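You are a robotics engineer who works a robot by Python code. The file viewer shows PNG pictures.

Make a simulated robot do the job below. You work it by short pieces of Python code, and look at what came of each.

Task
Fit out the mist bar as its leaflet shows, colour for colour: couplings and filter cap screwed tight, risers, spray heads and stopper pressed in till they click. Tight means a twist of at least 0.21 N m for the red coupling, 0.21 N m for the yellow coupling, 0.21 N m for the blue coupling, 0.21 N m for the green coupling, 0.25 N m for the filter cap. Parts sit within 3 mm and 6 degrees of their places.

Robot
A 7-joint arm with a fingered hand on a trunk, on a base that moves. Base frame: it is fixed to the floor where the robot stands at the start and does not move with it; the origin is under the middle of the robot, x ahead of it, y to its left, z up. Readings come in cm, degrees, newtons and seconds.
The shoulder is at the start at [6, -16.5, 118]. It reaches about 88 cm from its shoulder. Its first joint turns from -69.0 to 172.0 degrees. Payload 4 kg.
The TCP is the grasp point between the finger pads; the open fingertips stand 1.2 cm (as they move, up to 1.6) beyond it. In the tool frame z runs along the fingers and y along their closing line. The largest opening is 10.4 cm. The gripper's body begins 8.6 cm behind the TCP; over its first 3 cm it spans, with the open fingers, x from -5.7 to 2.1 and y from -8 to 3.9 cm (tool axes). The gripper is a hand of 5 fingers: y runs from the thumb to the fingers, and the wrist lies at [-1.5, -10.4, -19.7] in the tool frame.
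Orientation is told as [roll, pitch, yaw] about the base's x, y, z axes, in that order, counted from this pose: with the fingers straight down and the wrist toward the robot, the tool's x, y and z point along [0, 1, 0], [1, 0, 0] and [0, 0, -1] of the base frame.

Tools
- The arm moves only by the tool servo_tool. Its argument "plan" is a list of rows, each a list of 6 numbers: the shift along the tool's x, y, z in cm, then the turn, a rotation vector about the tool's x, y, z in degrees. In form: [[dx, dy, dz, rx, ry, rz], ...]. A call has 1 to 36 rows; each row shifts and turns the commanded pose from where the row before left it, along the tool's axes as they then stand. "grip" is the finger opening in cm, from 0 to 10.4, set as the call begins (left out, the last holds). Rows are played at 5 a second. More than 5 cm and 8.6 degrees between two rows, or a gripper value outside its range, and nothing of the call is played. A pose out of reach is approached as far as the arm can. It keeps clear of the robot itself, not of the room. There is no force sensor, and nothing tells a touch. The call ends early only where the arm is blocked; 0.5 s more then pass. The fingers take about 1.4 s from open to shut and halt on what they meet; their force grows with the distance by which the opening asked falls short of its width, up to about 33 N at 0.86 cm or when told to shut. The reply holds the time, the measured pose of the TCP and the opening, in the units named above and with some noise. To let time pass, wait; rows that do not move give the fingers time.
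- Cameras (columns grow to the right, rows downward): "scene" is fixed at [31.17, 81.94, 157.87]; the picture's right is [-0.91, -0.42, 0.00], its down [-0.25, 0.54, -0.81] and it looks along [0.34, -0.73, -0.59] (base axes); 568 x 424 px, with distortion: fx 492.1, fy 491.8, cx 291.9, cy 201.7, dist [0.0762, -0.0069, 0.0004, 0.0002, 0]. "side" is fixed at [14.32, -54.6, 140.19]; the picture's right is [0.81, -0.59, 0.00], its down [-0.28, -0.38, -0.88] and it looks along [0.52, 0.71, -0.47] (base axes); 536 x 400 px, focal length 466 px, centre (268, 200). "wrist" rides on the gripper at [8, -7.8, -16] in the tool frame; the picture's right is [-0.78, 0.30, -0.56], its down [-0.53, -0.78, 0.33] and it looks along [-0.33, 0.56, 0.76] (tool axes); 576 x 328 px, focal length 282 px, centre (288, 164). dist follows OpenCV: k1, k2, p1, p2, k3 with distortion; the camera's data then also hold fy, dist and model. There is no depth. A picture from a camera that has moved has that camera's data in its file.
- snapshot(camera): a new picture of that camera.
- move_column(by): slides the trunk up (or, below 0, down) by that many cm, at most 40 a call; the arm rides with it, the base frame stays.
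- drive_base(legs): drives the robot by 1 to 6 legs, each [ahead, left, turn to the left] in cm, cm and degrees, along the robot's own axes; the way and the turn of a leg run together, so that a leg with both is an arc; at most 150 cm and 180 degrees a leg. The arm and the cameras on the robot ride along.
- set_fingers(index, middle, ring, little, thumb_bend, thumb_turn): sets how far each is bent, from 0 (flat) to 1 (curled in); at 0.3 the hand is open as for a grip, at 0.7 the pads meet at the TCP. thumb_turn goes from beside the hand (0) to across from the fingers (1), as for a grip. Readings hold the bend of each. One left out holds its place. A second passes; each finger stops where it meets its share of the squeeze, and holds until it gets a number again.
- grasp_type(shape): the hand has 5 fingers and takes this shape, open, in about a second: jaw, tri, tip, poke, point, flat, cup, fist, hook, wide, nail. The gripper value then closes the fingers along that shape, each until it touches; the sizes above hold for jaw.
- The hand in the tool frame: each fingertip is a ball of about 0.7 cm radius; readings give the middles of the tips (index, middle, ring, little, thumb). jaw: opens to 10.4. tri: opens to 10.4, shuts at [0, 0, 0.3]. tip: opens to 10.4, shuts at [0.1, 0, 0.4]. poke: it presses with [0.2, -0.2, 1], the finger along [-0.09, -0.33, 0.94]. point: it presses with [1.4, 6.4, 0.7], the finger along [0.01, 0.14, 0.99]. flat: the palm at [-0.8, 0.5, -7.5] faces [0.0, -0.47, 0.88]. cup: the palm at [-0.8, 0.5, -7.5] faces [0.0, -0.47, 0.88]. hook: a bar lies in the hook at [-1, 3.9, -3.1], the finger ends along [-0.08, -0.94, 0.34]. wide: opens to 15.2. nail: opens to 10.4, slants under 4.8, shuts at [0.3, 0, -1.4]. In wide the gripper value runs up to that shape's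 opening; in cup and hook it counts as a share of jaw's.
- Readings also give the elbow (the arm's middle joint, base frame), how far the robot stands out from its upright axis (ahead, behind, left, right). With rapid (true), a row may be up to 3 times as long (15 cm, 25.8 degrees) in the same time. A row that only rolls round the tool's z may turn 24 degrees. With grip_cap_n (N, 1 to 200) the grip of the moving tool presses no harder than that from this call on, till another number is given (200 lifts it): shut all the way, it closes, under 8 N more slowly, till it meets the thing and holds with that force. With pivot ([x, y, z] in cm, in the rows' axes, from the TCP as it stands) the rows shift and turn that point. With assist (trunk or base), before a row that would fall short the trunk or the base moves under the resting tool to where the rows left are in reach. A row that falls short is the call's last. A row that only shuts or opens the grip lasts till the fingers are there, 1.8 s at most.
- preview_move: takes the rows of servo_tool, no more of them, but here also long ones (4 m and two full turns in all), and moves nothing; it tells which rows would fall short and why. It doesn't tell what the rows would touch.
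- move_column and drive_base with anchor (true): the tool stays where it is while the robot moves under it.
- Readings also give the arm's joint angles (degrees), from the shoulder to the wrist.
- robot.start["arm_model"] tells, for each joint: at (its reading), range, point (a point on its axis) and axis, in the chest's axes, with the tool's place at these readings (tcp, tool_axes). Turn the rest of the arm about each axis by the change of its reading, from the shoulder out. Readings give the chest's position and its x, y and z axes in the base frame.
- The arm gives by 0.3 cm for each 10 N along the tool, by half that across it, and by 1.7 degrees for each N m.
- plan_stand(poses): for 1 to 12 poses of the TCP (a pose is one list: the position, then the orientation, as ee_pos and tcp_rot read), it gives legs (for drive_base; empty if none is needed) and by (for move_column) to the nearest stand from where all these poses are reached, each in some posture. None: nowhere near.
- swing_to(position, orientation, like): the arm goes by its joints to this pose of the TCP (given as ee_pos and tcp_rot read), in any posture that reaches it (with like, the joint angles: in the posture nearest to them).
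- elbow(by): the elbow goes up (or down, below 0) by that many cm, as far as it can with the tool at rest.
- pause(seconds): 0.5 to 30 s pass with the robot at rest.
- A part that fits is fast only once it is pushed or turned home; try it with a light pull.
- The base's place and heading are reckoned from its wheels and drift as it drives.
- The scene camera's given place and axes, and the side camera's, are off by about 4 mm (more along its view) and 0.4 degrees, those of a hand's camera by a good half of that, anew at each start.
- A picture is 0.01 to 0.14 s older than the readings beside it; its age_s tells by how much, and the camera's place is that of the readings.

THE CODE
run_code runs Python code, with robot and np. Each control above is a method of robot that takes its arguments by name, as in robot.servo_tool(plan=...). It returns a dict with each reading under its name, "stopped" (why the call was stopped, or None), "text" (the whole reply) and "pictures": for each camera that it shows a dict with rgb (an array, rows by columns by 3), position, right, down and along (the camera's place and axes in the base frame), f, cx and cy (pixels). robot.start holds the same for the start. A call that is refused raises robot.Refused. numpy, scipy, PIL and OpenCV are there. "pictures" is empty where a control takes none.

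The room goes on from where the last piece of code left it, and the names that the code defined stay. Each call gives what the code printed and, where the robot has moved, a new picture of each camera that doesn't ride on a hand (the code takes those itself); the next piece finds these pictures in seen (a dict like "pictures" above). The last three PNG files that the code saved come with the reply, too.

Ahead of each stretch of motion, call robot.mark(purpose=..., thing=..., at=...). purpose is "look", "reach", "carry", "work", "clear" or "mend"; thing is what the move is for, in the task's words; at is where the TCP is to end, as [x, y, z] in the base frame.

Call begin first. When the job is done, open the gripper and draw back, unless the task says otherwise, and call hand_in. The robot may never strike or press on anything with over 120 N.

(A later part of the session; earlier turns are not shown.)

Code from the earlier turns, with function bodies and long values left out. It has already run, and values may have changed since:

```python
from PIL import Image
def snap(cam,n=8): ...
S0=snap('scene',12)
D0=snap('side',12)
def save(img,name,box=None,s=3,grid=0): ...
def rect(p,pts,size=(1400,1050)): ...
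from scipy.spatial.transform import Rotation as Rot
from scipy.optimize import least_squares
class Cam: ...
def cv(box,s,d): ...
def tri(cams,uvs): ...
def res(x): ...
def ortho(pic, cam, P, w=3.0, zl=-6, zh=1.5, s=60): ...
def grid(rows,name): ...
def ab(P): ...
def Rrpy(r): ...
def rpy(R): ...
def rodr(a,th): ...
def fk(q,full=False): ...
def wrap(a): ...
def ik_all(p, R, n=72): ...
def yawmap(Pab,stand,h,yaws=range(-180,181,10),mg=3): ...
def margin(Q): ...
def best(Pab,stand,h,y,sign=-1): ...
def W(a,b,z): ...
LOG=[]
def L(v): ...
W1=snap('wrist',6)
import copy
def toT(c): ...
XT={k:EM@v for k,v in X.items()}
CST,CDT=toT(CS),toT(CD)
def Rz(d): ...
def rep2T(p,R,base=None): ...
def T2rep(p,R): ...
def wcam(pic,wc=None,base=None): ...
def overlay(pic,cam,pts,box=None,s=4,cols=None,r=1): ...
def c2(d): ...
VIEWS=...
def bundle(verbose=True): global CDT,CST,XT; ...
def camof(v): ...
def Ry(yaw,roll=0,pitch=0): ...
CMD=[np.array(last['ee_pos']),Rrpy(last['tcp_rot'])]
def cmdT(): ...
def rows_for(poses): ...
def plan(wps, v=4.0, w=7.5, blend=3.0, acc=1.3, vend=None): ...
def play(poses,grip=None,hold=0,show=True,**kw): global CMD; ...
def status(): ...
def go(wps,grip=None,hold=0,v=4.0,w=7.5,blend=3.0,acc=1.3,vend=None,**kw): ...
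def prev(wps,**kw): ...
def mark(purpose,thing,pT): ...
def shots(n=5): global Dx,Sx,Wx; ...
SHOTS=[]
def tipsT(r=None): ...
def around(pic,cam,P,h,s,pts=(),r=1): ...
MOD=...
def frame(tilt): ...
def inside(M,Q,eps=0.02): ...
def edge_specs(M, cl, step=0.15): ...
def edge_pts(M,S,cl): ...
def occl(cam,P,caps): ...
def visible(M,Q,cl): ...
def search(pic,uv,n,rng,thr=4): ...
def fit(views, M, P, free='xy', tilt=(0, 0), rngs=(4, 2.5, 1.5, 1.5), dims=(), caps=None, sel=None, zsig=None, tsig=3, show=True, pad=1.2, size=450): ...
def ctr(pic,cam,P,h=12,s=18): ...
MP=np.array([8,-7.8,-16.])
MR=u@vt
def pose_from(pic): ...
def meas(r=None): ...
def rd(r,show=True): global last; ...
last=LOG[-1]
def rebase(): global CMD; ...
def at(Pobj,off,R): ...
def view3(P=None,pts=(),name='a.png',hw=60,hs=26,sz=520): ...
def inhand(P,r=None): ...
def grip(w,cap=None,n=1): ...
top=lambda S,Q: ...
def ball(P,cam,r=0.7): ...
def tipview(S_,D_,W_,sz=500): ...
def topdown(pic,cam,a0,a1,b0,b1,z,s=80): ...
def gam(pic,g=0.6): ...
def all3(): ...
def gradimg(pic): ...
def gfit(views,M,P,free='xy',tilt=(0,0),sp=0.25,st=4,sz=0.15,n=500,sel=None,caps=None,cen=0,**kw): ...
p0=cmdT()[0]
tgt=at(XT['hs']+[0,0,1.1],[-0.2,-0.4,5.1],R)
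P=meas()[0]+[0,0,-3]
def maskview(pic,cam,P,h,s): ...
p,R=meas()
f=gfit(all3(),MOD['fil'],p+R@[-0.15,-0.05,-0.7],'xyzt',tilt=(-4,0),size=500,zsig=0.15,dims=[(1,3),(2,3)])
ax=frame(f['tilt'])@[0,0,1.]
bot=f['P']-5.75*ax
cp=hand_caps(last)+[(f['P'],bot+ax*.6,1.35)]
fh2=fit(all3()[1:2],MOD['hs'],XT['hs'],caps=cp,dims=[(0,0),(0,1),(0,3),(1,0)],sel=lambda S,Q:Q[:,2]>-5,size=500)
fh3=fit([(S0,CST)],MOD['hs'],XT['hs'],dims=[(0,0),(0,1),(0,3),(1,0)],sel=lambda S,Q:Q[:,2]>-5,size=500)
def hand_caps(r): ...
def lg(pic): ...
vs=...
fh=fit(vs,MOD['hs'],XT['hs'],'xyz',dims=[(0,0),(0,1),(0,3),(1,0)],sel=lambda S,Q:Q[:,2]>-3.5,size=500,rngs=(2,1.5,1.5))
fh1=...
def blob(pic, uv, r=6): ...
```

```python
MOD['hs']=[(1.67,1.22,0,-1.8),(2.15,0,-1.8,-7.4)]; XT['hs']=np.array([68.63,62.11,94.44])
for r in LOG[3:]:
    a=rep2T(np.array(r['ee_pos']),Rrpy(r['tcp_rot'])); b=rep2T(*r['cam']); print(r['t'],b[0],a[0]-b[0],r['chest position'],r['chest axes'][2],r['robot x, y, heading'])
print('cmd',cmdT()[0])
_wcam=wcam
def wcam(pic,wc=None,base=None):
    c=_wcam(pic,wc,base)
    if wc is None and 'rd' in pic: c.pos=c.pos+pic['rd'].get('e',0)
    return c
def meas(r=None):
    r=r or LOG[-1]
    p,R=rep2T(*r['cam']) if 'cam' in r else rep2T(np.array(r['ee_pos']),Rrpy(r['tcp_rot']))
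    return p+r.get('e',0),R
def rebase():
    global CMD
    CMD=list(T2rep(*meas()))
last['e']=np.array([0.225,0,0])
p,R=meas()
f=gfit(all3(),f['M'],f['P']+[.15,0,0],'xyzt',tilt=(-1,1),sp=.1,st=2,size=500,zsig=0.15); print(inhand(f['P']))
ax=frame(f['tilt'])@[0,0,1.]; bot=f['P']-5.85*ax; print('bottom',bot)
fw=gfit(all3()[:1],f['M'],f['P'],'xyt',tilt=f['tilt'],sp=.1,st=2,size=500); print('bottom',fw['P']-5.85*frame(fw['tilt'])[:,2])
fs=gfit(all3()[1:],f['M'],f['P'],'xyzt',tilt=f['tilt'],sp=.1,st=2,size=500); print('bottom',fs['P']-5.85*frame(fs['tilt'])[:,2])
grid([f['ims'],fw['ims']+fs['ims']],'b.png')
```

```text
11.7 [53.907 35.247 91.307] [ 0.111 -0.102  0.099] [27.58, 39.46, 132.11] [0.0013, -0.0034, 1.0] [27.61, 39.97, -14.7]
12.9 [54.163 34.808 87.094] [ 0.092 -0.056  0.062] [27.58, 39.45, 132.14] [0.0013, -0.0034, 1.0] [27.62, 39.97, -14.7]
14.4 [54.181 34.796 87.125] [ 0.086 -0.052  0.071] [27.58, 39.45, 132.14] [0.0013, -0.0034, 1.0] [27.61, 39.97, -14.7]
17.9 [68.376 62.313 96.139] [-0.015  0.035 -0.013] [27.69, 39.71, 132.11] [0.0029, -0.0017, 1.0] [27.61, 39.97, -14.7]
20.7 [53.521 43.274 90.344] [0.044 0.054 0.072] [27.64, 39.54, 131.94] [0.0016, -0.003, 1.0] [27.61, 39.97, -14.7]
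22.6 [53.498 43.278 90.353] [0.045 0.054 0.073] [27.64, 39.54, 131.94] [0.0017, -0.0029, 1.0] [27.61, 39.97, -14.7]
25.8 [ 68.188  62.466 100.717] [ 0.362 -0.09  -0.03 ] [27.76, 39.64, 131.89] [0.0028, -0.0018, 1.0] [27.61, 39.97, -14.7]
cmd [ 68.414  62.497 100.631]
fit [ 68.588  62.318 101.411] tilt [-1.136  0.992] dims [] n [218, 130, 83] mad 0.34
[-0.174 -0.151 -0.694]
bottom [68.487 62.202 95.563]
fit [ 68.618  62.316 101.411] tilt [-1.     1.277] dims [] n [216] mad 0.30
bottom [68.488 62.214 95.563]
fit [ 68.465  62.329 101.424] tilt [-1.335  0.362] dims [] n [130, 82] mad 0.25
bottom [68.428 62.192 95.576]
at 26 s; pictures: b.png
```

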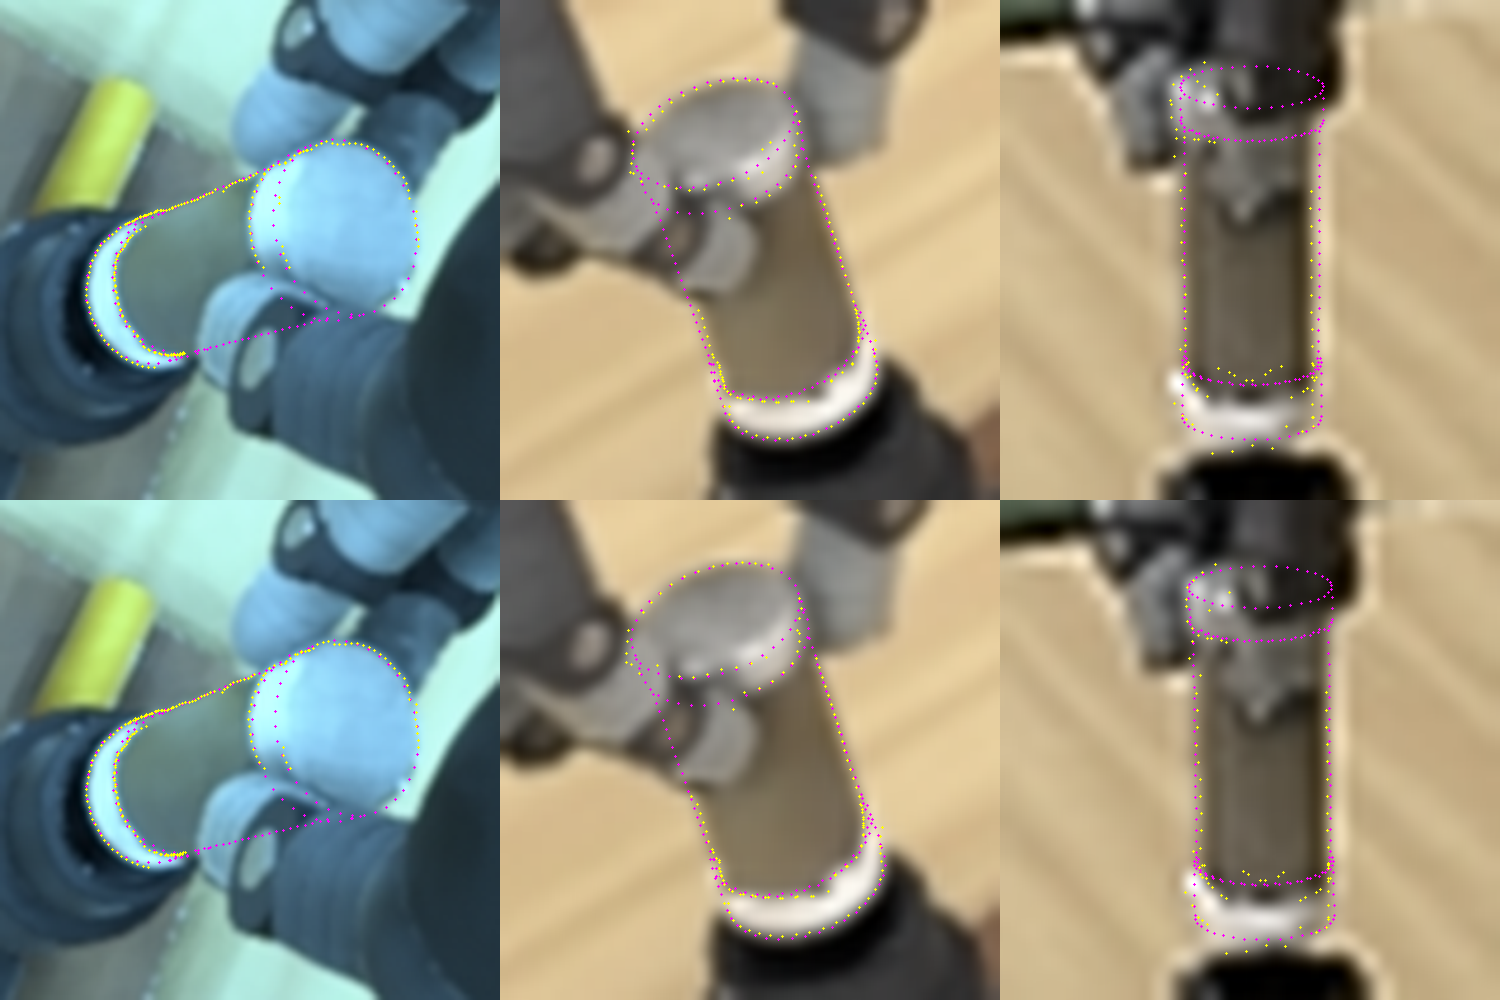

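```python
def hand_for(Pnow,tilt,Pgoal,dyaw=0):
    # hand pose that takes the held part from (Pnow,tilt) to upright at Pgoal
    p,R=meas(); D=Rz(dyaw)@frame(tilt).T
    return np.asarray(Pgoal,float)+D@(p-Pnow),D@R
MOD['fil']=f['M']; rebase()
Pn=f['P']+[-0.03,0,0]; tl=np.array([-1.15,0.85])
pg,Rg=hand_for(Pn,tl,XT['hs']+[0,0,5.85+0.25])
go([(pg,Rg)],v=1,acc=.5)
def localize(items,show=True,zfix=True):
    # items: [(model,P,kwargs)] or ('blob',P,r); shifts the wrist camera so that the marks fit
    last['e']=np.zeros(3); cam=wcam(Wx); D=[];ims=[]
    for M,P,kw in items:
        if M=='blob': D.append(P-cam.onz(blob(Wx,cam.proj(P),kw),P[2]))
        else:
            kw=dict(kw); pic=lg(Wx) if kw.pop('dark',False) else Wx
            g=gfit([(pic,cam)],M,P,'xy',sp=.12,show=False,size=400,**kw); D.append(P-g['P']); ims+=g['ims']
    D=np.array(D); last['e']=np.median(D,0) if len(D)>2 else D.mean(0)
    if show: print('marks',np.round(D[:,:2],2).tolist(),'true TCP',meas()[0],'minus cmd',meas()[0]-cmdT()[0])
    return ims
shots(6)
off=inhand(Pn,LOG[-2]); p,R=meas(); Pp=p+R@off
ims=localize([('blob',XT['s2'],8),(MOD['hs'],XT['hs'],dict(dark=True,caps=hand_caps(last)+[(Pp,Pp-[0,0,5.3],1.35)],sel=lambda S,Q:Q[:,2]>-3.5))])
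p,R=meas()
f=gfit(all3(),MOD['fil'],p+R@off,'xyzt',sp=.1,st=1.5,size=400,zsig=0.1); print(inhand(f['P']),'bottom',f['P']-5.85*frame(f['tilt'])[:,2])
grid([f['ims']+ims],'b.png')
```

```text
t 26.7 T [68.379 62.295 99.662] [-0.892 -0.858 90.147] err [-0.117  0.023 -0.185] [-0.101 -0.068 -0.006] w 1.4 stop None 
 q [85.8, 12.4, -105.5, 78.9, 110.1, -39.2, -35.8] chest z 131.89 tips [[1.02, 0.97, 0.47], [-0.86, 1.28, 0.4], [0.02, -1.88, 0.21]]
marks [[0.12, -0.02], [0.11, -0.03]] true TCP [68.493 62.27  99.662] minus cmd [-0.002 -0.003 -0.185]
fit [ 68.615  62.067 100.479] tilt [-0.116 -0.362] dims [] n [240, 130, 76] mad 0.30
[-0.134 -0.191 -0.818] bottom [68.652 62.055 94.629]
at 27 s; pictures: scene, side, b.png
```

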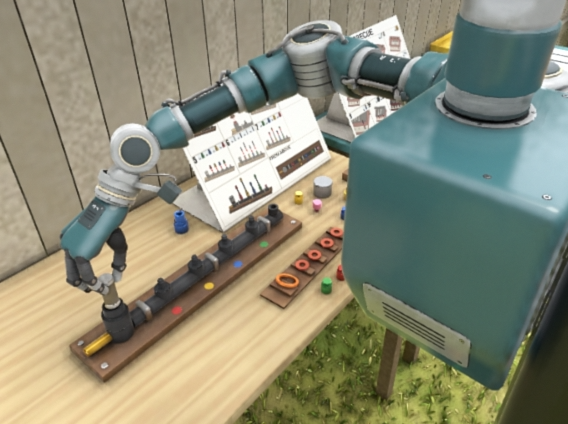

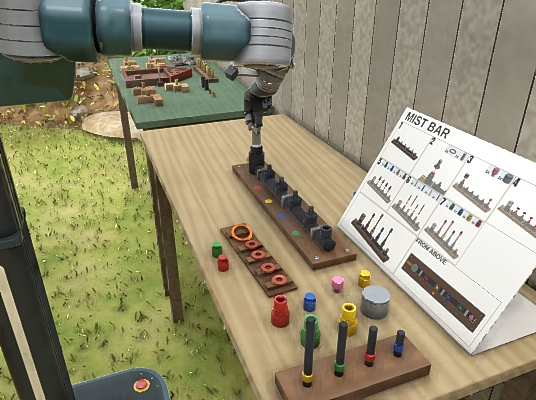

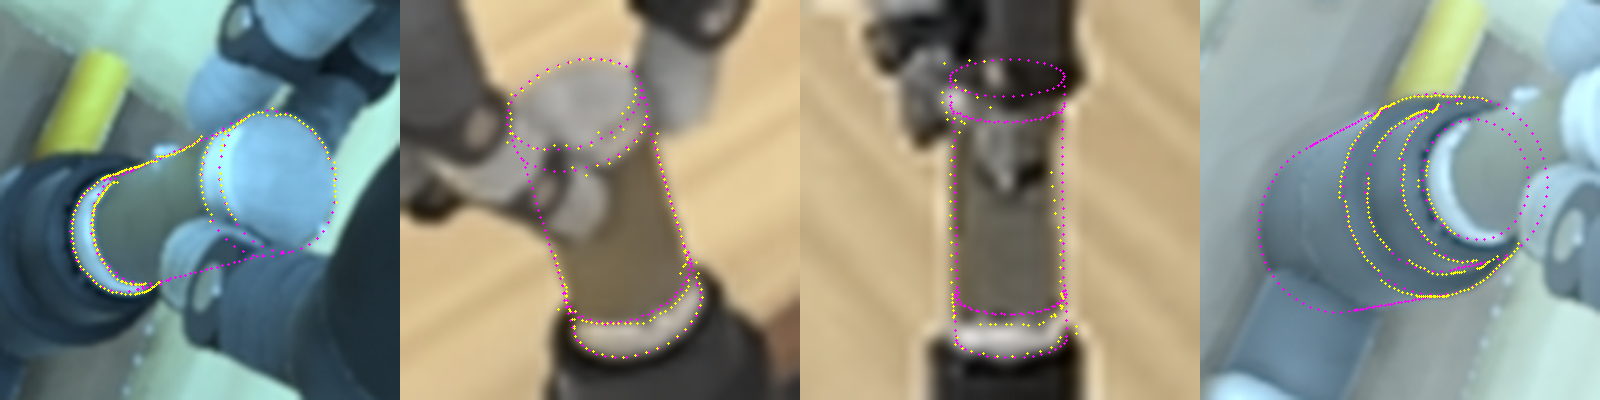

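```python
def rd(r,show=True):
    global last
    last={k:v for k,v in r.items() if k!='pictures'}; LOG.append(last)
    last['cam']=pose_from(robot.snapshot(camera='wrist')['pictures']['wrist']); last['cmd']=(CMD[0].copy(),CMD[1].copy())
    if show: status()
    return last
def play(poses,grip=None,hold=0,show=True,**kw):
    global CMD
    rows,end=rows_for(poses); rows+=[[0.]*6]*hold
    assert len(rows)<=36,len(rows)
    if grip is not None: kw['grip']=float(grip)
    r=robot.servo_tool(plan=rows,**kw); CMD=list(end); return rd(r,show)
last['cmd']=(CMD[0].copy(),CMD[1].copy()); I0=len(LOG)-1
p0,R=cmdT(); c=np.array([-0.01,0.04,0])
go([(p0+c+[0,0,-0.2],R),(p0+c+[0,0,-4.05],R)],v=0.7,acc=.3)
shots(5); view3()
p,R=meas()
f=gfit(all3(),[(1.21,0,0,-.58),(1.15,0,-.58,-1.5)],cmdT()[0]+R@off,'xyz',sp=.1,size=400,sel=lambda S,Q:Q[:,2]>-1.4); grid([f['ims']],'b.png')
```

```text
t 28.8 T [68.47  62.459 95.577] [-0.927 -0.862 90.245] err [-0.016  0.147 -0.22 ] [-0.096 -0.103  0.092] w 1.39 stop None 
 q [81.1, 10.9, -106.5, 75.0, 109.3, -37.0, -39.2] chest z 132.19 tips [[1.02, 0.97, 0.47], [-0.86, 1.28, 0.4], [0.02, -1.88, 0.21]]
fit [68.571 62.204 96.51 ] tilt [0. 0.] dims [] n [74, 39, 20] mad 0.19
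at 29 s; pictures: scene, side, a.png, b.png
```

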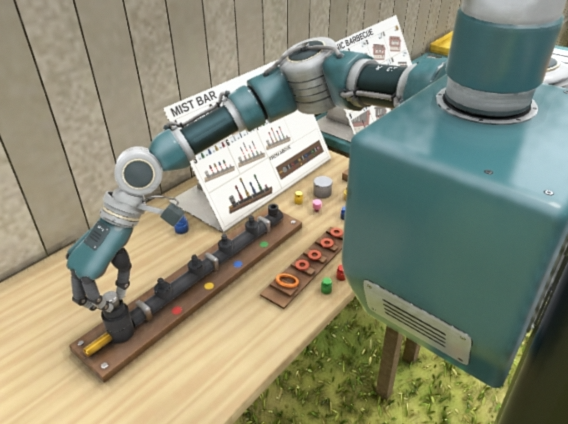

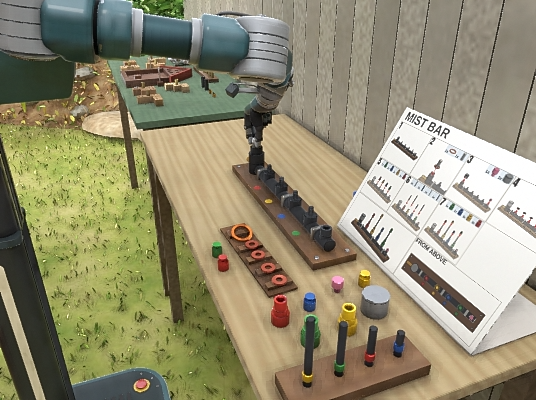

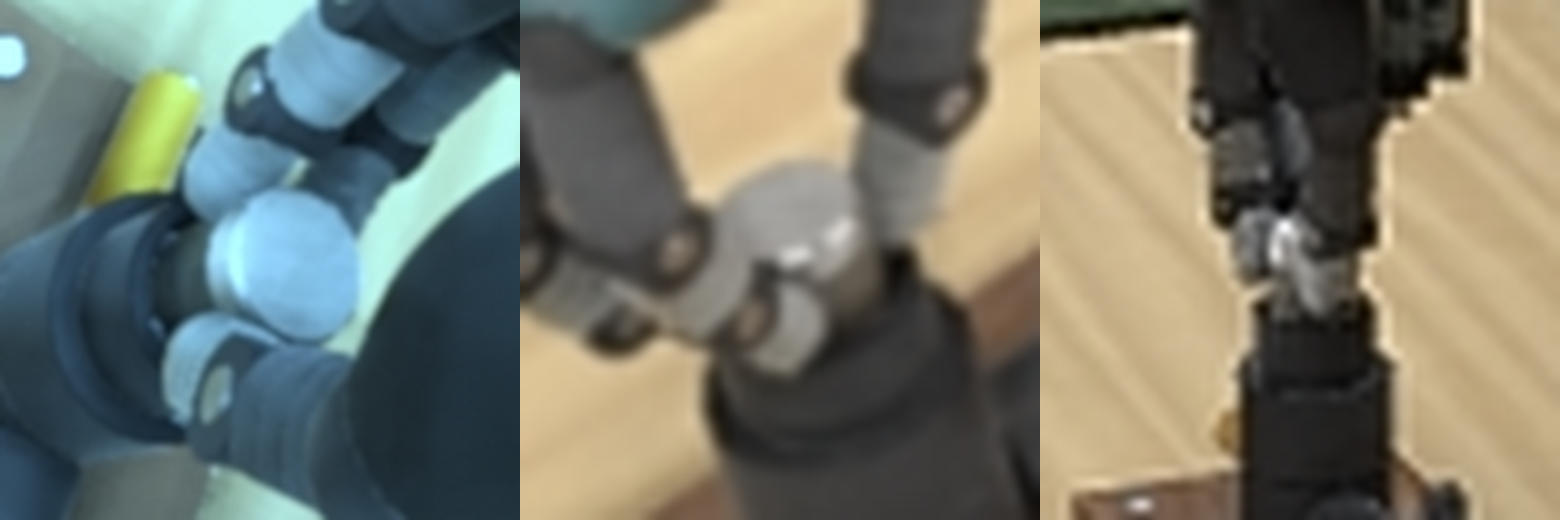

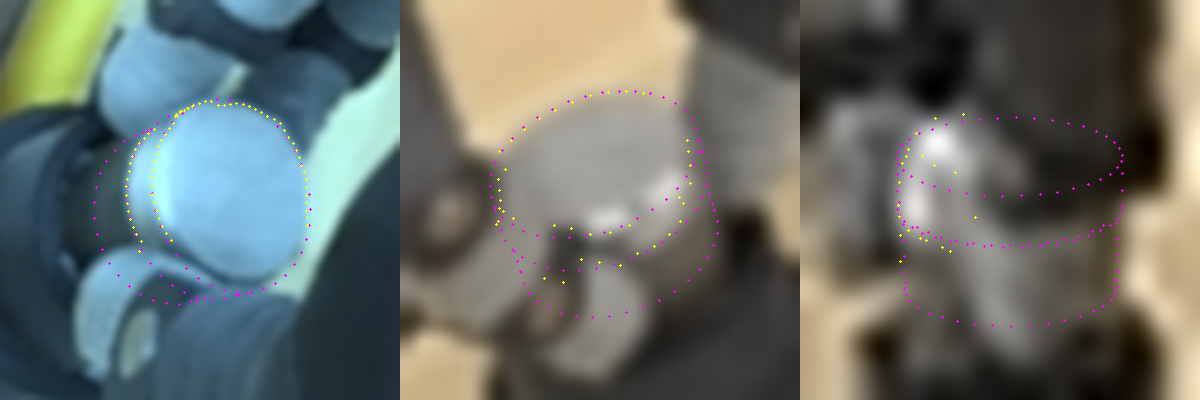

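```python
mark('clear','filter',cmdT()[0]+[0,0,3])
grip(3.2)
shots(5); view3()
for z in (94.2,94.8,95.4,96.0):
    f=gfit(all3(),[(1.21,0,0,-.05)],[68.62,62.11,z],'xyz',sp=.05,sz=.3,size=400)
```

```text
t 30.3 T [68.507 62.431 95.57 ] [-0.956 -0.854 90.231] err [ 0.021  0.119 -0.227] [-0.104 -0.132  0.077] w 3.24 stop None 
 q [81.1, 10.9, -106.5, 75.1, 109.3, -37.0, -39.2] chest z 132.18 tips [[0.86, 2.32, 0.48], [-0.76, 2.3, 0.43], [0.02, -2.41, 0.29]]
fit [68.483 62.207 95.556] tilt [0. 0.] dims [] n [82, 51, 21] mad 0.20
fit [68.481 62.207 95.56 ] tilt [0. 0.] dims [] n [82, 51, 22] mad 0.21
fit [68.453 62.178 96.2  ] tilt [0. 0.] dims [] n [119, 61, 22] mad 0.31
fit [68.451 62.174 96.207] tilt [0. 0.] dims [] n [119, 61, 22] mad 0.33
at 30 s; pictures: scene, side, a.png
```

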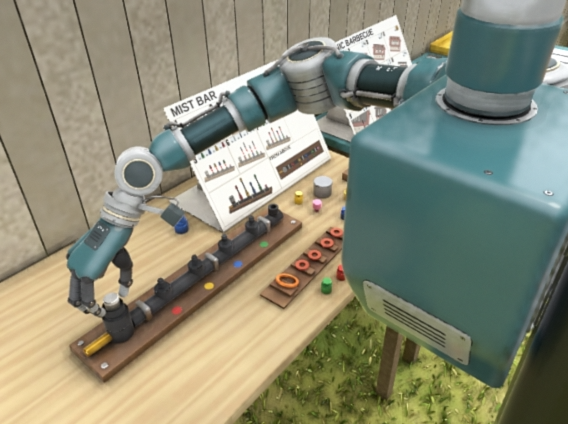

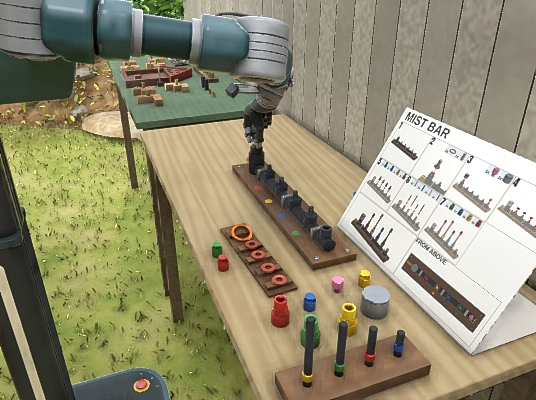

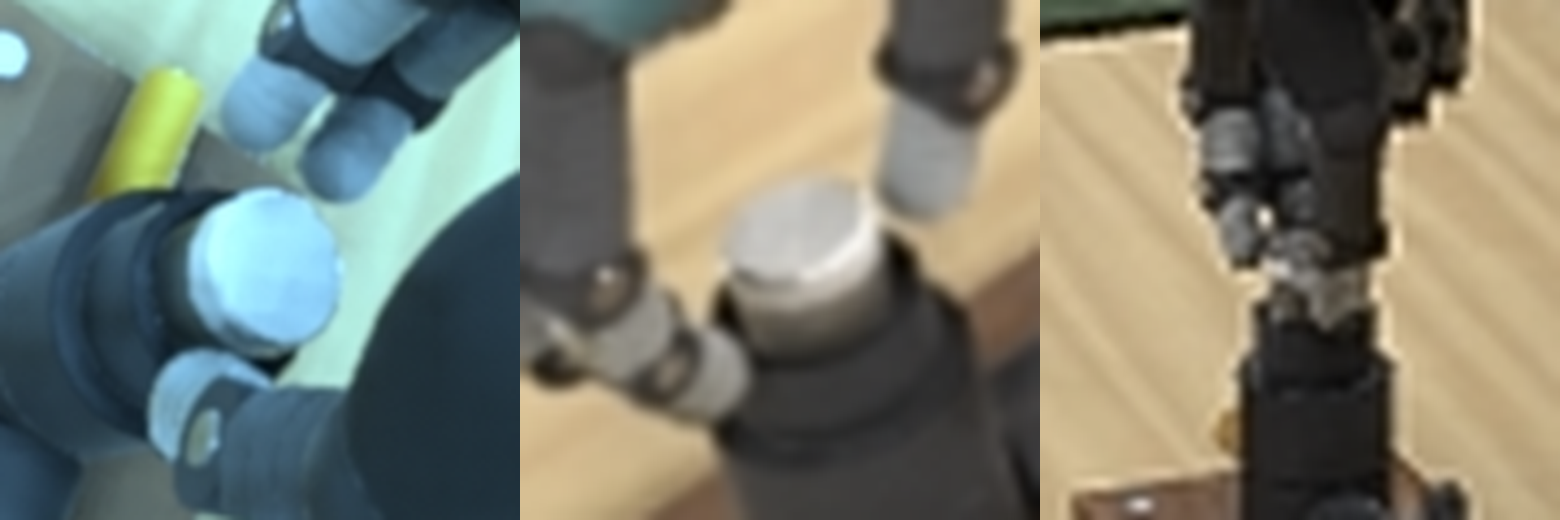

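```python
R=Ry(90); p0,R0=cmdT()
tgt=at([54.45,33.95,87.2],[0,-1.8,0.3],R)
mark('mend','sealing ring',tgt)
go([(p0+[0,0,4.5],R0),(tgt+[3,6,9],R),(tgt+[0,0,5],R),(tgt+[0,0,2.0],R)],vend=1.0)
```

```text
t 33.2 T [54.487 35.769 89.165] [-0.053 -0.449 89.91 ] err [ 0.037  0.019 -0.335] [ 0.449 -0.053 -0.09 ] w 3.24 stop None 
 q [78.0, 55.5, -118.6, 110.3, 102.9, -27.7, -54.3] chest z 132.07 tips [[0.86, 2.32, 0.48], [-0.76, 2.3, 0.43], [0.02, -2.41, 0.29]]
at 33 s; pictures: scene, side
```

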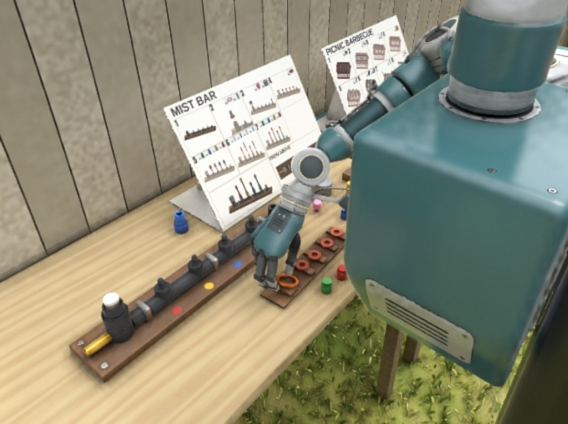

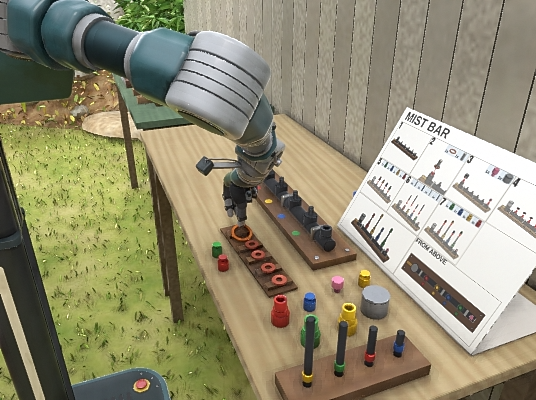

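```python
shots(6)
print(rep2T(np.array(last['ee_pos']),Rrpy(last['tcp_rot']))[0],rpy(rep2T(np.array(last['ee_pos']),Rrpy(last['tcp_rot']))[1]))
def avgpose(r):
    # mean of the two noisy readings of the TCP (robot's frame)
    p1,R1=r['cam']; p2,R2=np.array(r['ee_pos']),Rrpy(r['tcp_rot'])
    return (p1+p2)/2,Rot.from_matrix(np.array([R1,R2])).mean().as_matrix()
def setpose(pic,p,R):
    c=R@MR; pic.update(position=p+R@MP,right=c[:,0],down=c[:,1],along=c[:,2])
def meas(r=None):
    r=r or LOG[-1]
    if 'true' in r: return r['true']
    return rep2T(*avgpose(r)) if 'cam' in r else rep2T(np.array(r['ee_pos']),Rrpy(r['tcp_rot']))
def wcam(pic,wc=None,base=None):
    if wc is None and 'rd' in pic:
        q=dict(pic); setpose(q,*T2rep(*meas(pic['rd']))); return _wcam(q)
    return _wcam(pic,wc,base)
TOPS=dict(w=[(1.4,0.63,0,-0.02)],h=[(0.88,0,0,-0.02)],d=[(0.8,0,0,-0.02)],F=[(1.21,0,0,-.02)],c=[(1.05,.65,0,-.02)])
def find(pic,cam,k,caps=None,sp=.2):
    P=XT[k]
    if k in('s1','s2','s3','s4'):
        u=cam.proj(P); return blob(pic,u,0.75*cam.f/np.linalg.norm(cam.pos-P)),None
    M,sel,dark={'hs':(MOD['hs'],lambda S,Q:Q[:,2]>-3.5,1),'sp':(MOD['sp'],None,1),'cap':([(2.3,0,0,-.02)],None,0),'pink':([(1.05,0,0,-.02)],None,0)}.get(k,(None,None,0))
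    if M is None:
        if k[0]=='p': M,sel,dark=MOD['port'],lambda S,Q:Q[:,2]>-2.4,1
        else: M=TOPS[k[0]]
    g=gfit([(lg(pic) if dark else pic,cam)],M,P,'xy',sp=sp,n=200,show=False,size=300,sel=sel,caps=caps,pad=.6)
    return cam.proj(g['P']),g
def locate(keys,caps=None,pic=None,sigp=.1,sigr=.12,add=True,name='c.png'):
    pic=pic or Wx; r=pic['rd']; r.pop('true',None); cam=wcam(pic); p0,R0=meas(r); o={}; ims=[]
    for k in keys:
        uv,g=find(pic,cam,k,None if caps is None else hand_caps(r)+caps); o[k]=uv
        if g: ims+=g['ims']
    P=np.array([XT[k] for k in keys]); U=np.array([o[k] for k in keys])
    def camx(x):
        c=copy.copy(cam); D=Rot.from_rotvec(np.radians(x[3:])).as_matrix(); c.pos=p0+x[:3]+D@(cam.pos-p0); c.R=D@cam.R; return c,D
    sg=np.hypot(.25,0.025*cam.f/np.linalg.norm(P-cam.pos,axis=1))[:,None]
    s=least_squares(lambda x:np.r_[((camx(x)[0].proj(P)-U)/sg).ravel(),x[:3]/sigp,x[3:]/sigr],np.zeros(6),loss='soft_l1')
    c,D=camx(s.x); r['true']=(p0+s.x[:3],D@R0); pic['obs']=o
    print('located',r['true'][0],rpy(r['true'][1]),'shift',s.x,'res',dict(zip(keys,np.round(np.linalg.norm(c.proj(P)-U,axis=1),2).tolist())))
    if 'cmd' in r: pc,Rc=rep2T(*r['cmd']); print('  minus cmd',r['true'][0]-pc,Rot.from_matrix(r['true'][1]@Rc.T).as_rotvec(degrees=True))
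    if ims and name: grid([ims[:5]]+([ims[5:]] if len(ims)>5 else []),name)
    return ims
Image.fromarray(overlay(Wx,wcam(Wx),[np.array(list(XT.values())),tipsT()],(60,0,500,328),3.4,r=2)).save('a.png')
locate(['hg','w1','hs','s2'])
```

```text
[54.45  35.661 89.267] [ 0.    -0.3   90.007]
located [54.396 35.821 89.217] [-0.066 -0.319 89.966] shift [-0.072  0.106  0.001 -0.055 -0.039  0.007] res {'hg': 0.07, 'w1': 0.07, 'hs': 0.64, 's2': 2.79}
  minus cmd [-0.054  0.071 -0.283] [ 0.319 -0.066 -0.034]
at 33 s; pictures: a.png, c.png
```

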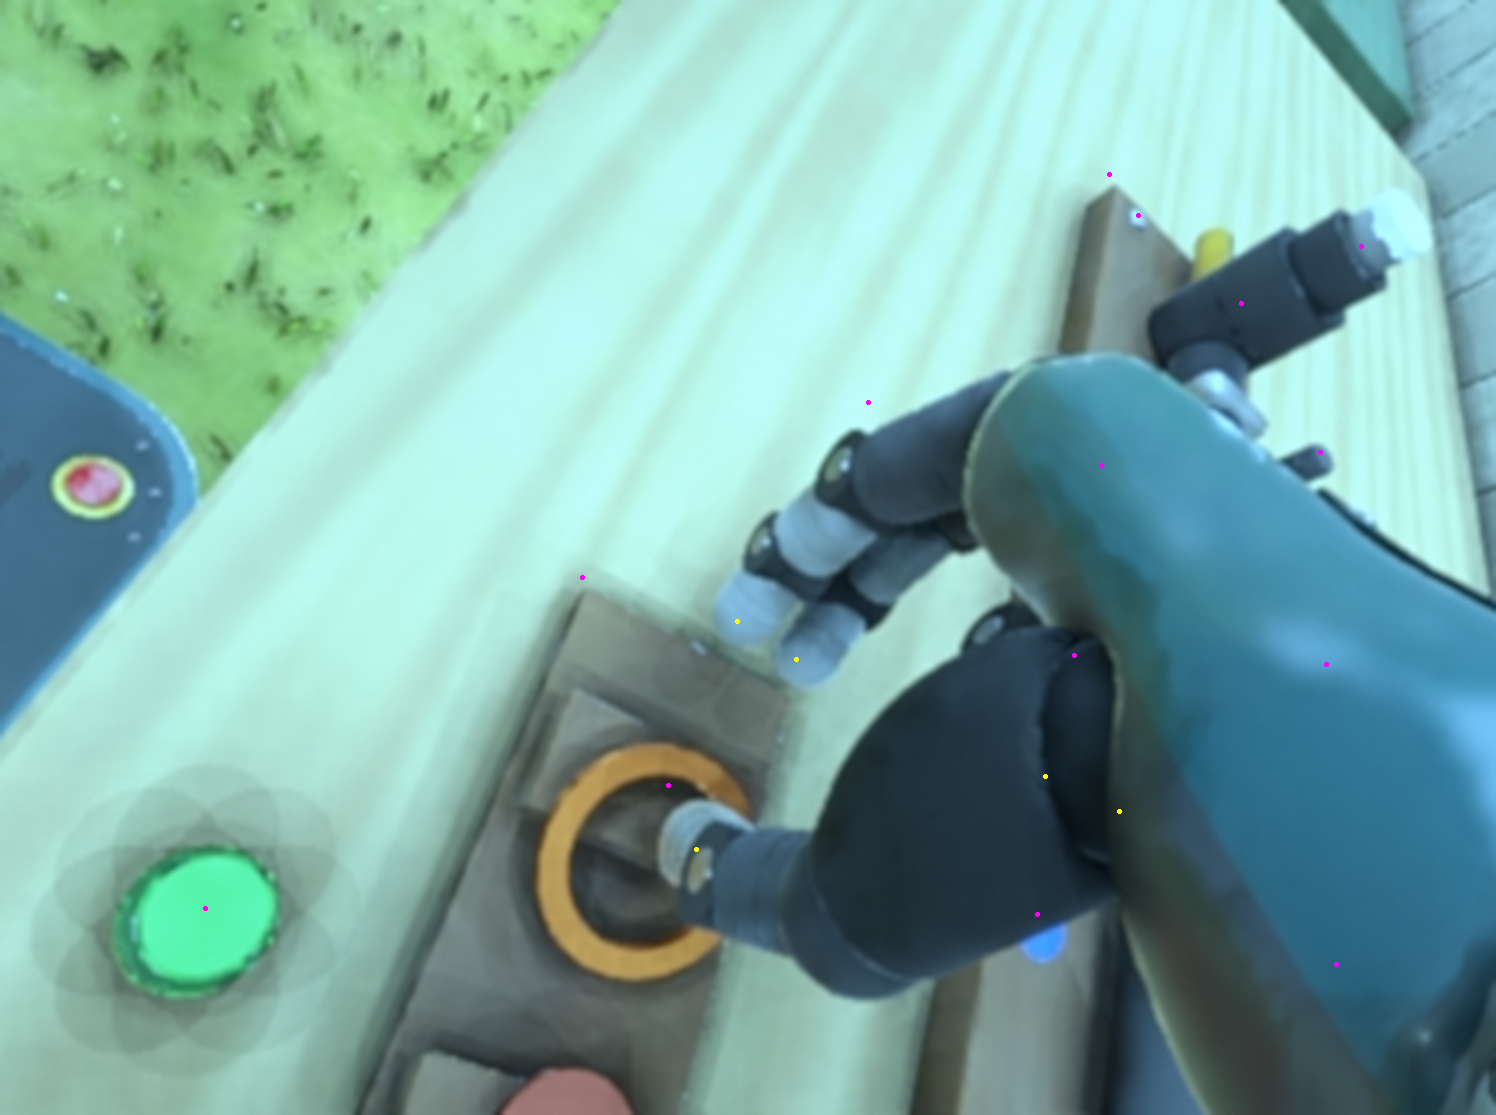

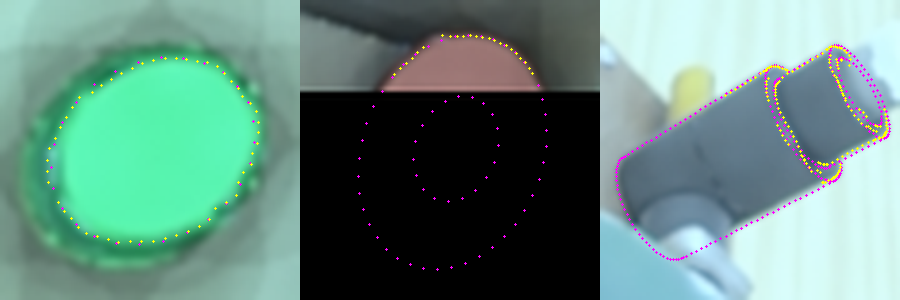

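```python
rebase(); R=Ry(90)
a=at([54.45,33.95,87.15],[0,-2.41,0.29],R); b=at([54.3,36.1,87.12],[0,-2.41,0.29],R)
mark('mend','sealing ring',b)
ps=plan([(a,R)],v=1.2,acc=.8); _c=CMD
n=5; ps+=[(a+(b-a)*(i+1)/n,R) for i in range(n)]
ps+=[(b+[0,-0.25,0.1],R),(b+[0,-0.5,0.9],R),(b+[0,-0.9,1.7],R)]
play(ps)
shots(6); view3(XT['ring'])
g=gfit(all3(),MOD['ring'],[54.3,34.7,86.92],'xyzt',sp=.4,sel=top,size=500); grid([g['ims']],'b.png')
```

```text
t 35.8 T [54.238 37.587 89.138] [-0.018  0.184 89.995] err [-0.062 -0.023  0.028] [-0.184 -0.018 -0.005] w 3.1 stop None 
 q [80.3, 52.4, -121.0, 111.5, 98.7, -26.1, -47.2] chest z 131.79 tips [[0.86, 2.32, 0.48], [-0.76, 2.3, 0.43], [-0.01, -2.41, 0.33]]
fit [54.479 34.681 86.927] tilt [-0.394  0.057] dims [] n [199, 89, 89] mad 0.15
at 36 s; pictures: scene, side, a.png, b.png
```

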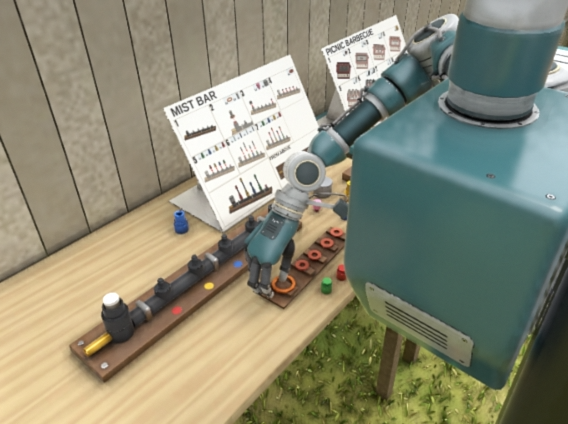

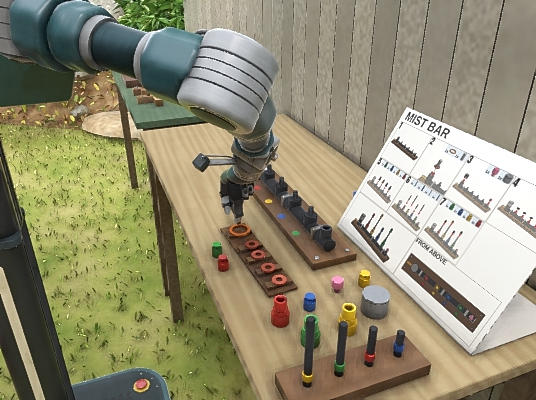

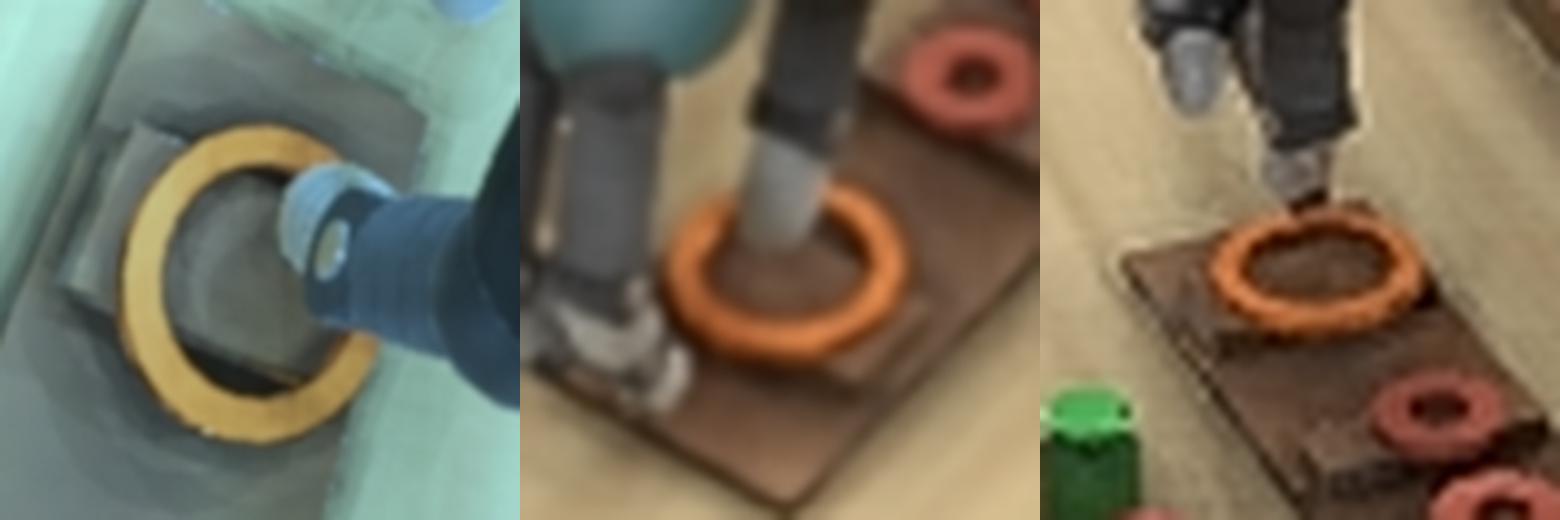

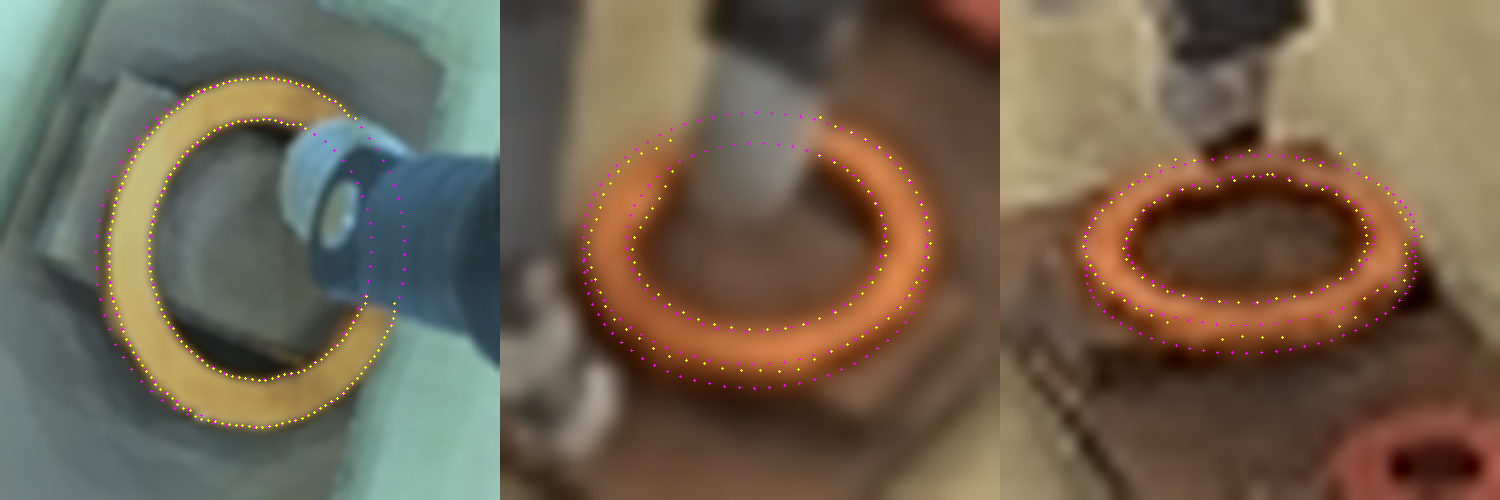

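```python
XT['ring']=g['P']*[1,1,0]+[0,0,86.92]
R=Ry(90); tgt=at(XT['ring'],[-0.13,-0.05,-0.25],R)
mark('reach','sealing ring',tgt)
go([(tgt+[0,0.5,2.3],R),(tgt+[0,0,1.6],R),(tgt,R)],grip=5.4,v=1.0,acc=.6,blend=.8)
grip(3.2,7)
shots(6)
g=gfit(all3(),MOD['ring'],XT['ring'],'xyzt',sp=.15,sel=top,size=500); print(inhand(g['P'])); grid([g['ims'],tipview(Sx,Dx,Wx)],'b.png')
```

```text
t 37.7 T [54.318 34.692 86.79 ] [ 0.104  0.117 89.998] err [-0.032 -0.039  0.12 ] [-0.117  0.104 -0.003] w 5.27 stop None 
 q [75.2, 55.3, -118.3, 107.6, 104.2, -27.1, -58.1] chest z 131.8 tips [[0.92, 3.41, 0.4], [-0.8, 3.48, 0.33], [0.08, -3.5, 0.27]]
t 38.8 T [54.332 34.712 86.77 ] [ 0.122  0.184 89.993] err [-0.017 -0.019  0.1  ] [-0.184  0.122 -0.007] w 4.1 stop None 
 q [75.2, 55.3, -118.3, 107.6, 104.1, -27.1, -58.0] chest z 131.8 tips [[0.95, 2.75, 0.42], [-0.89, 2.81, 0.22], [0.0, -2.59, 0.21]]
fit [54.563 34.971 86.95 ] tilt [-0.779 -0.729] dims [] n [163, 55, 52] mad 0.15
[-0.231  0.258 -0.181]
at 39 s; pictures: scene, side, b.png
```

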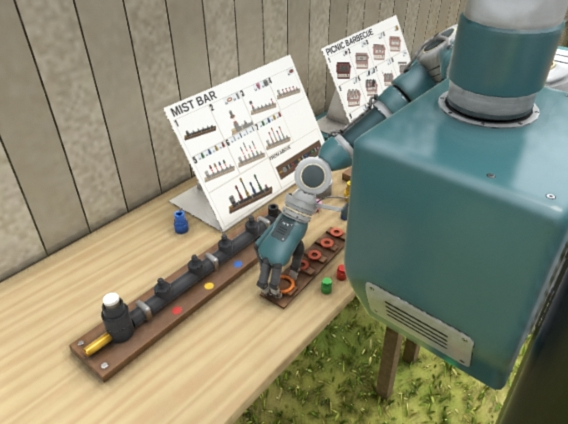

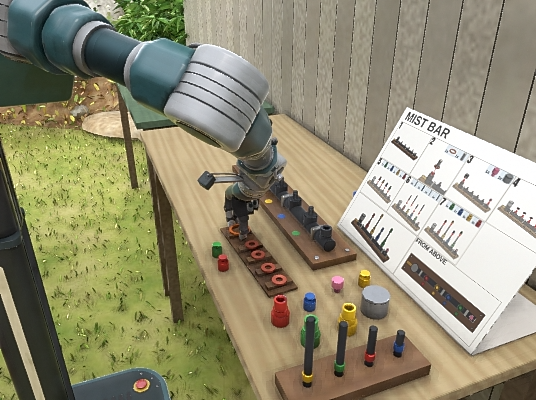

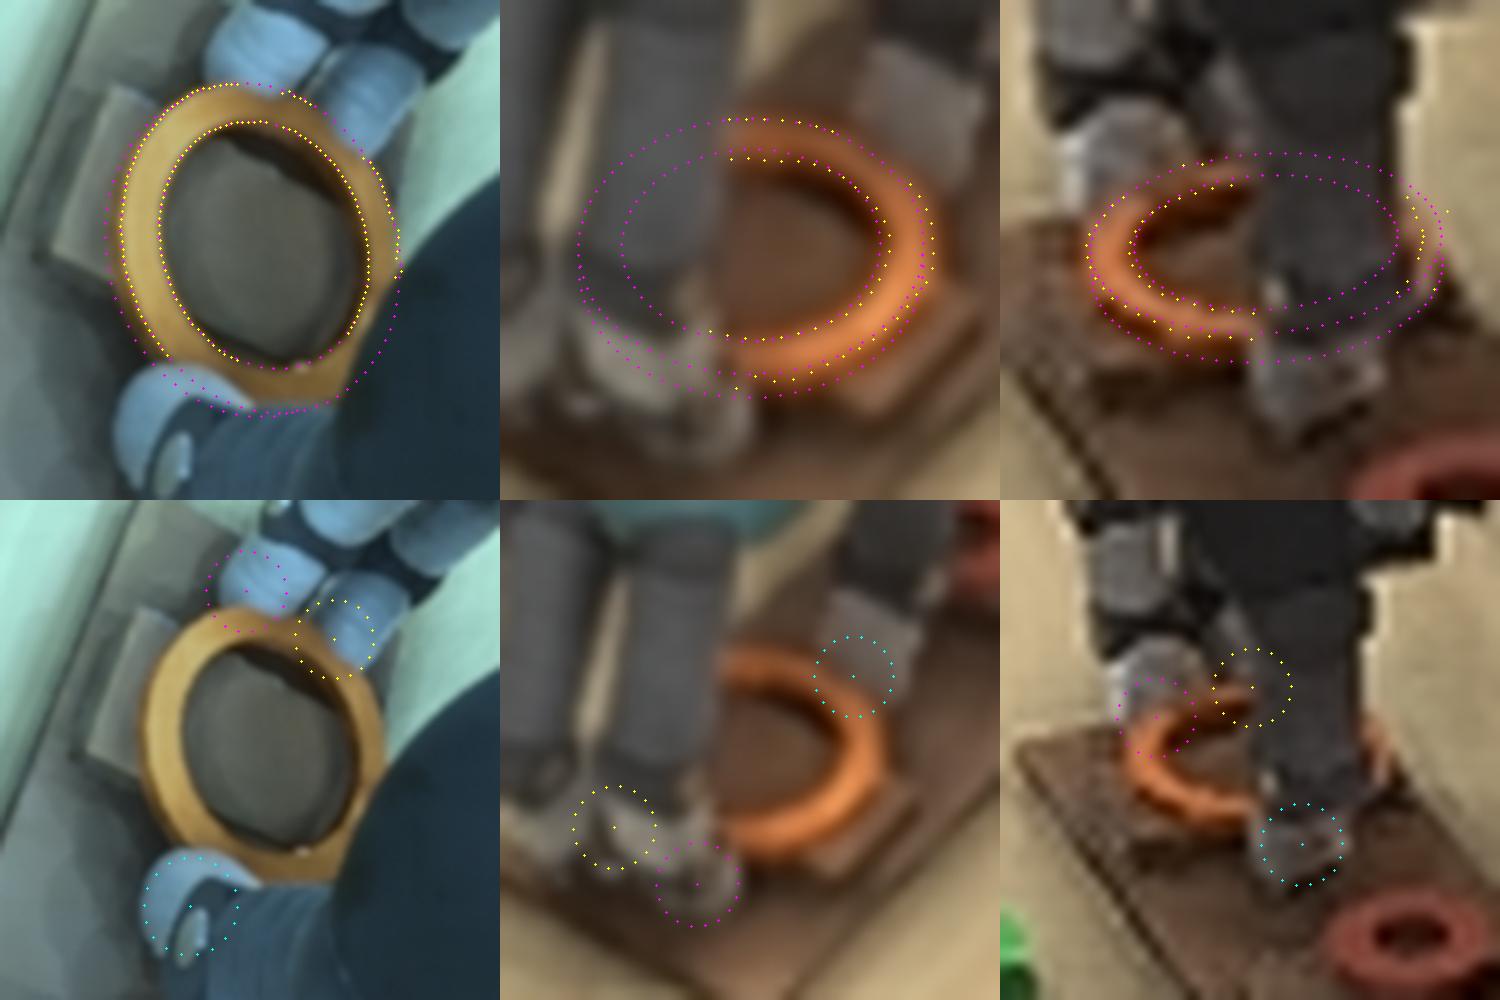

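```python
off=inhand(g['P']); p0,R=cmdT()
mark('carry','sealing ring',at(XT['hs']+[0,0,-1.0],off,R))
go([(p0+[0,0,5],R)],v=1.5,acc=.5,vend=1.5)
shots(6); p,R=meas()
g=gfit(all3(),MOD['ring'],p+R@off,'xyzt',sp=.15,sel=top,size=500); print(inhand(g['P'])); grid([g['ims']],'b.png')
```

```text
t 40.4 T [54.295 34.55  91.628] [ 0.124  0.271 89.996] err [-0.054 -0.181 -0.042] [-0.271  0.124 -0.005] w 3.89 stop None 
 q [81.3, 58.4, -118.4, 113.1, 103.2, -30.9, -53.5] chest z 132.32 tips [[0.95, 2.75, 0.42], [-0.74, 2.8, 0.41], [0.04, -2.61, 0.31]]
fit [54.59  34.824 91.631] tilt [-1.282 -1.715] dims [] n [148, 54, 52] mad 0.32
[-0.295  0.274 -0.005]
at 40 s; pictures: scene, side, b.png
```

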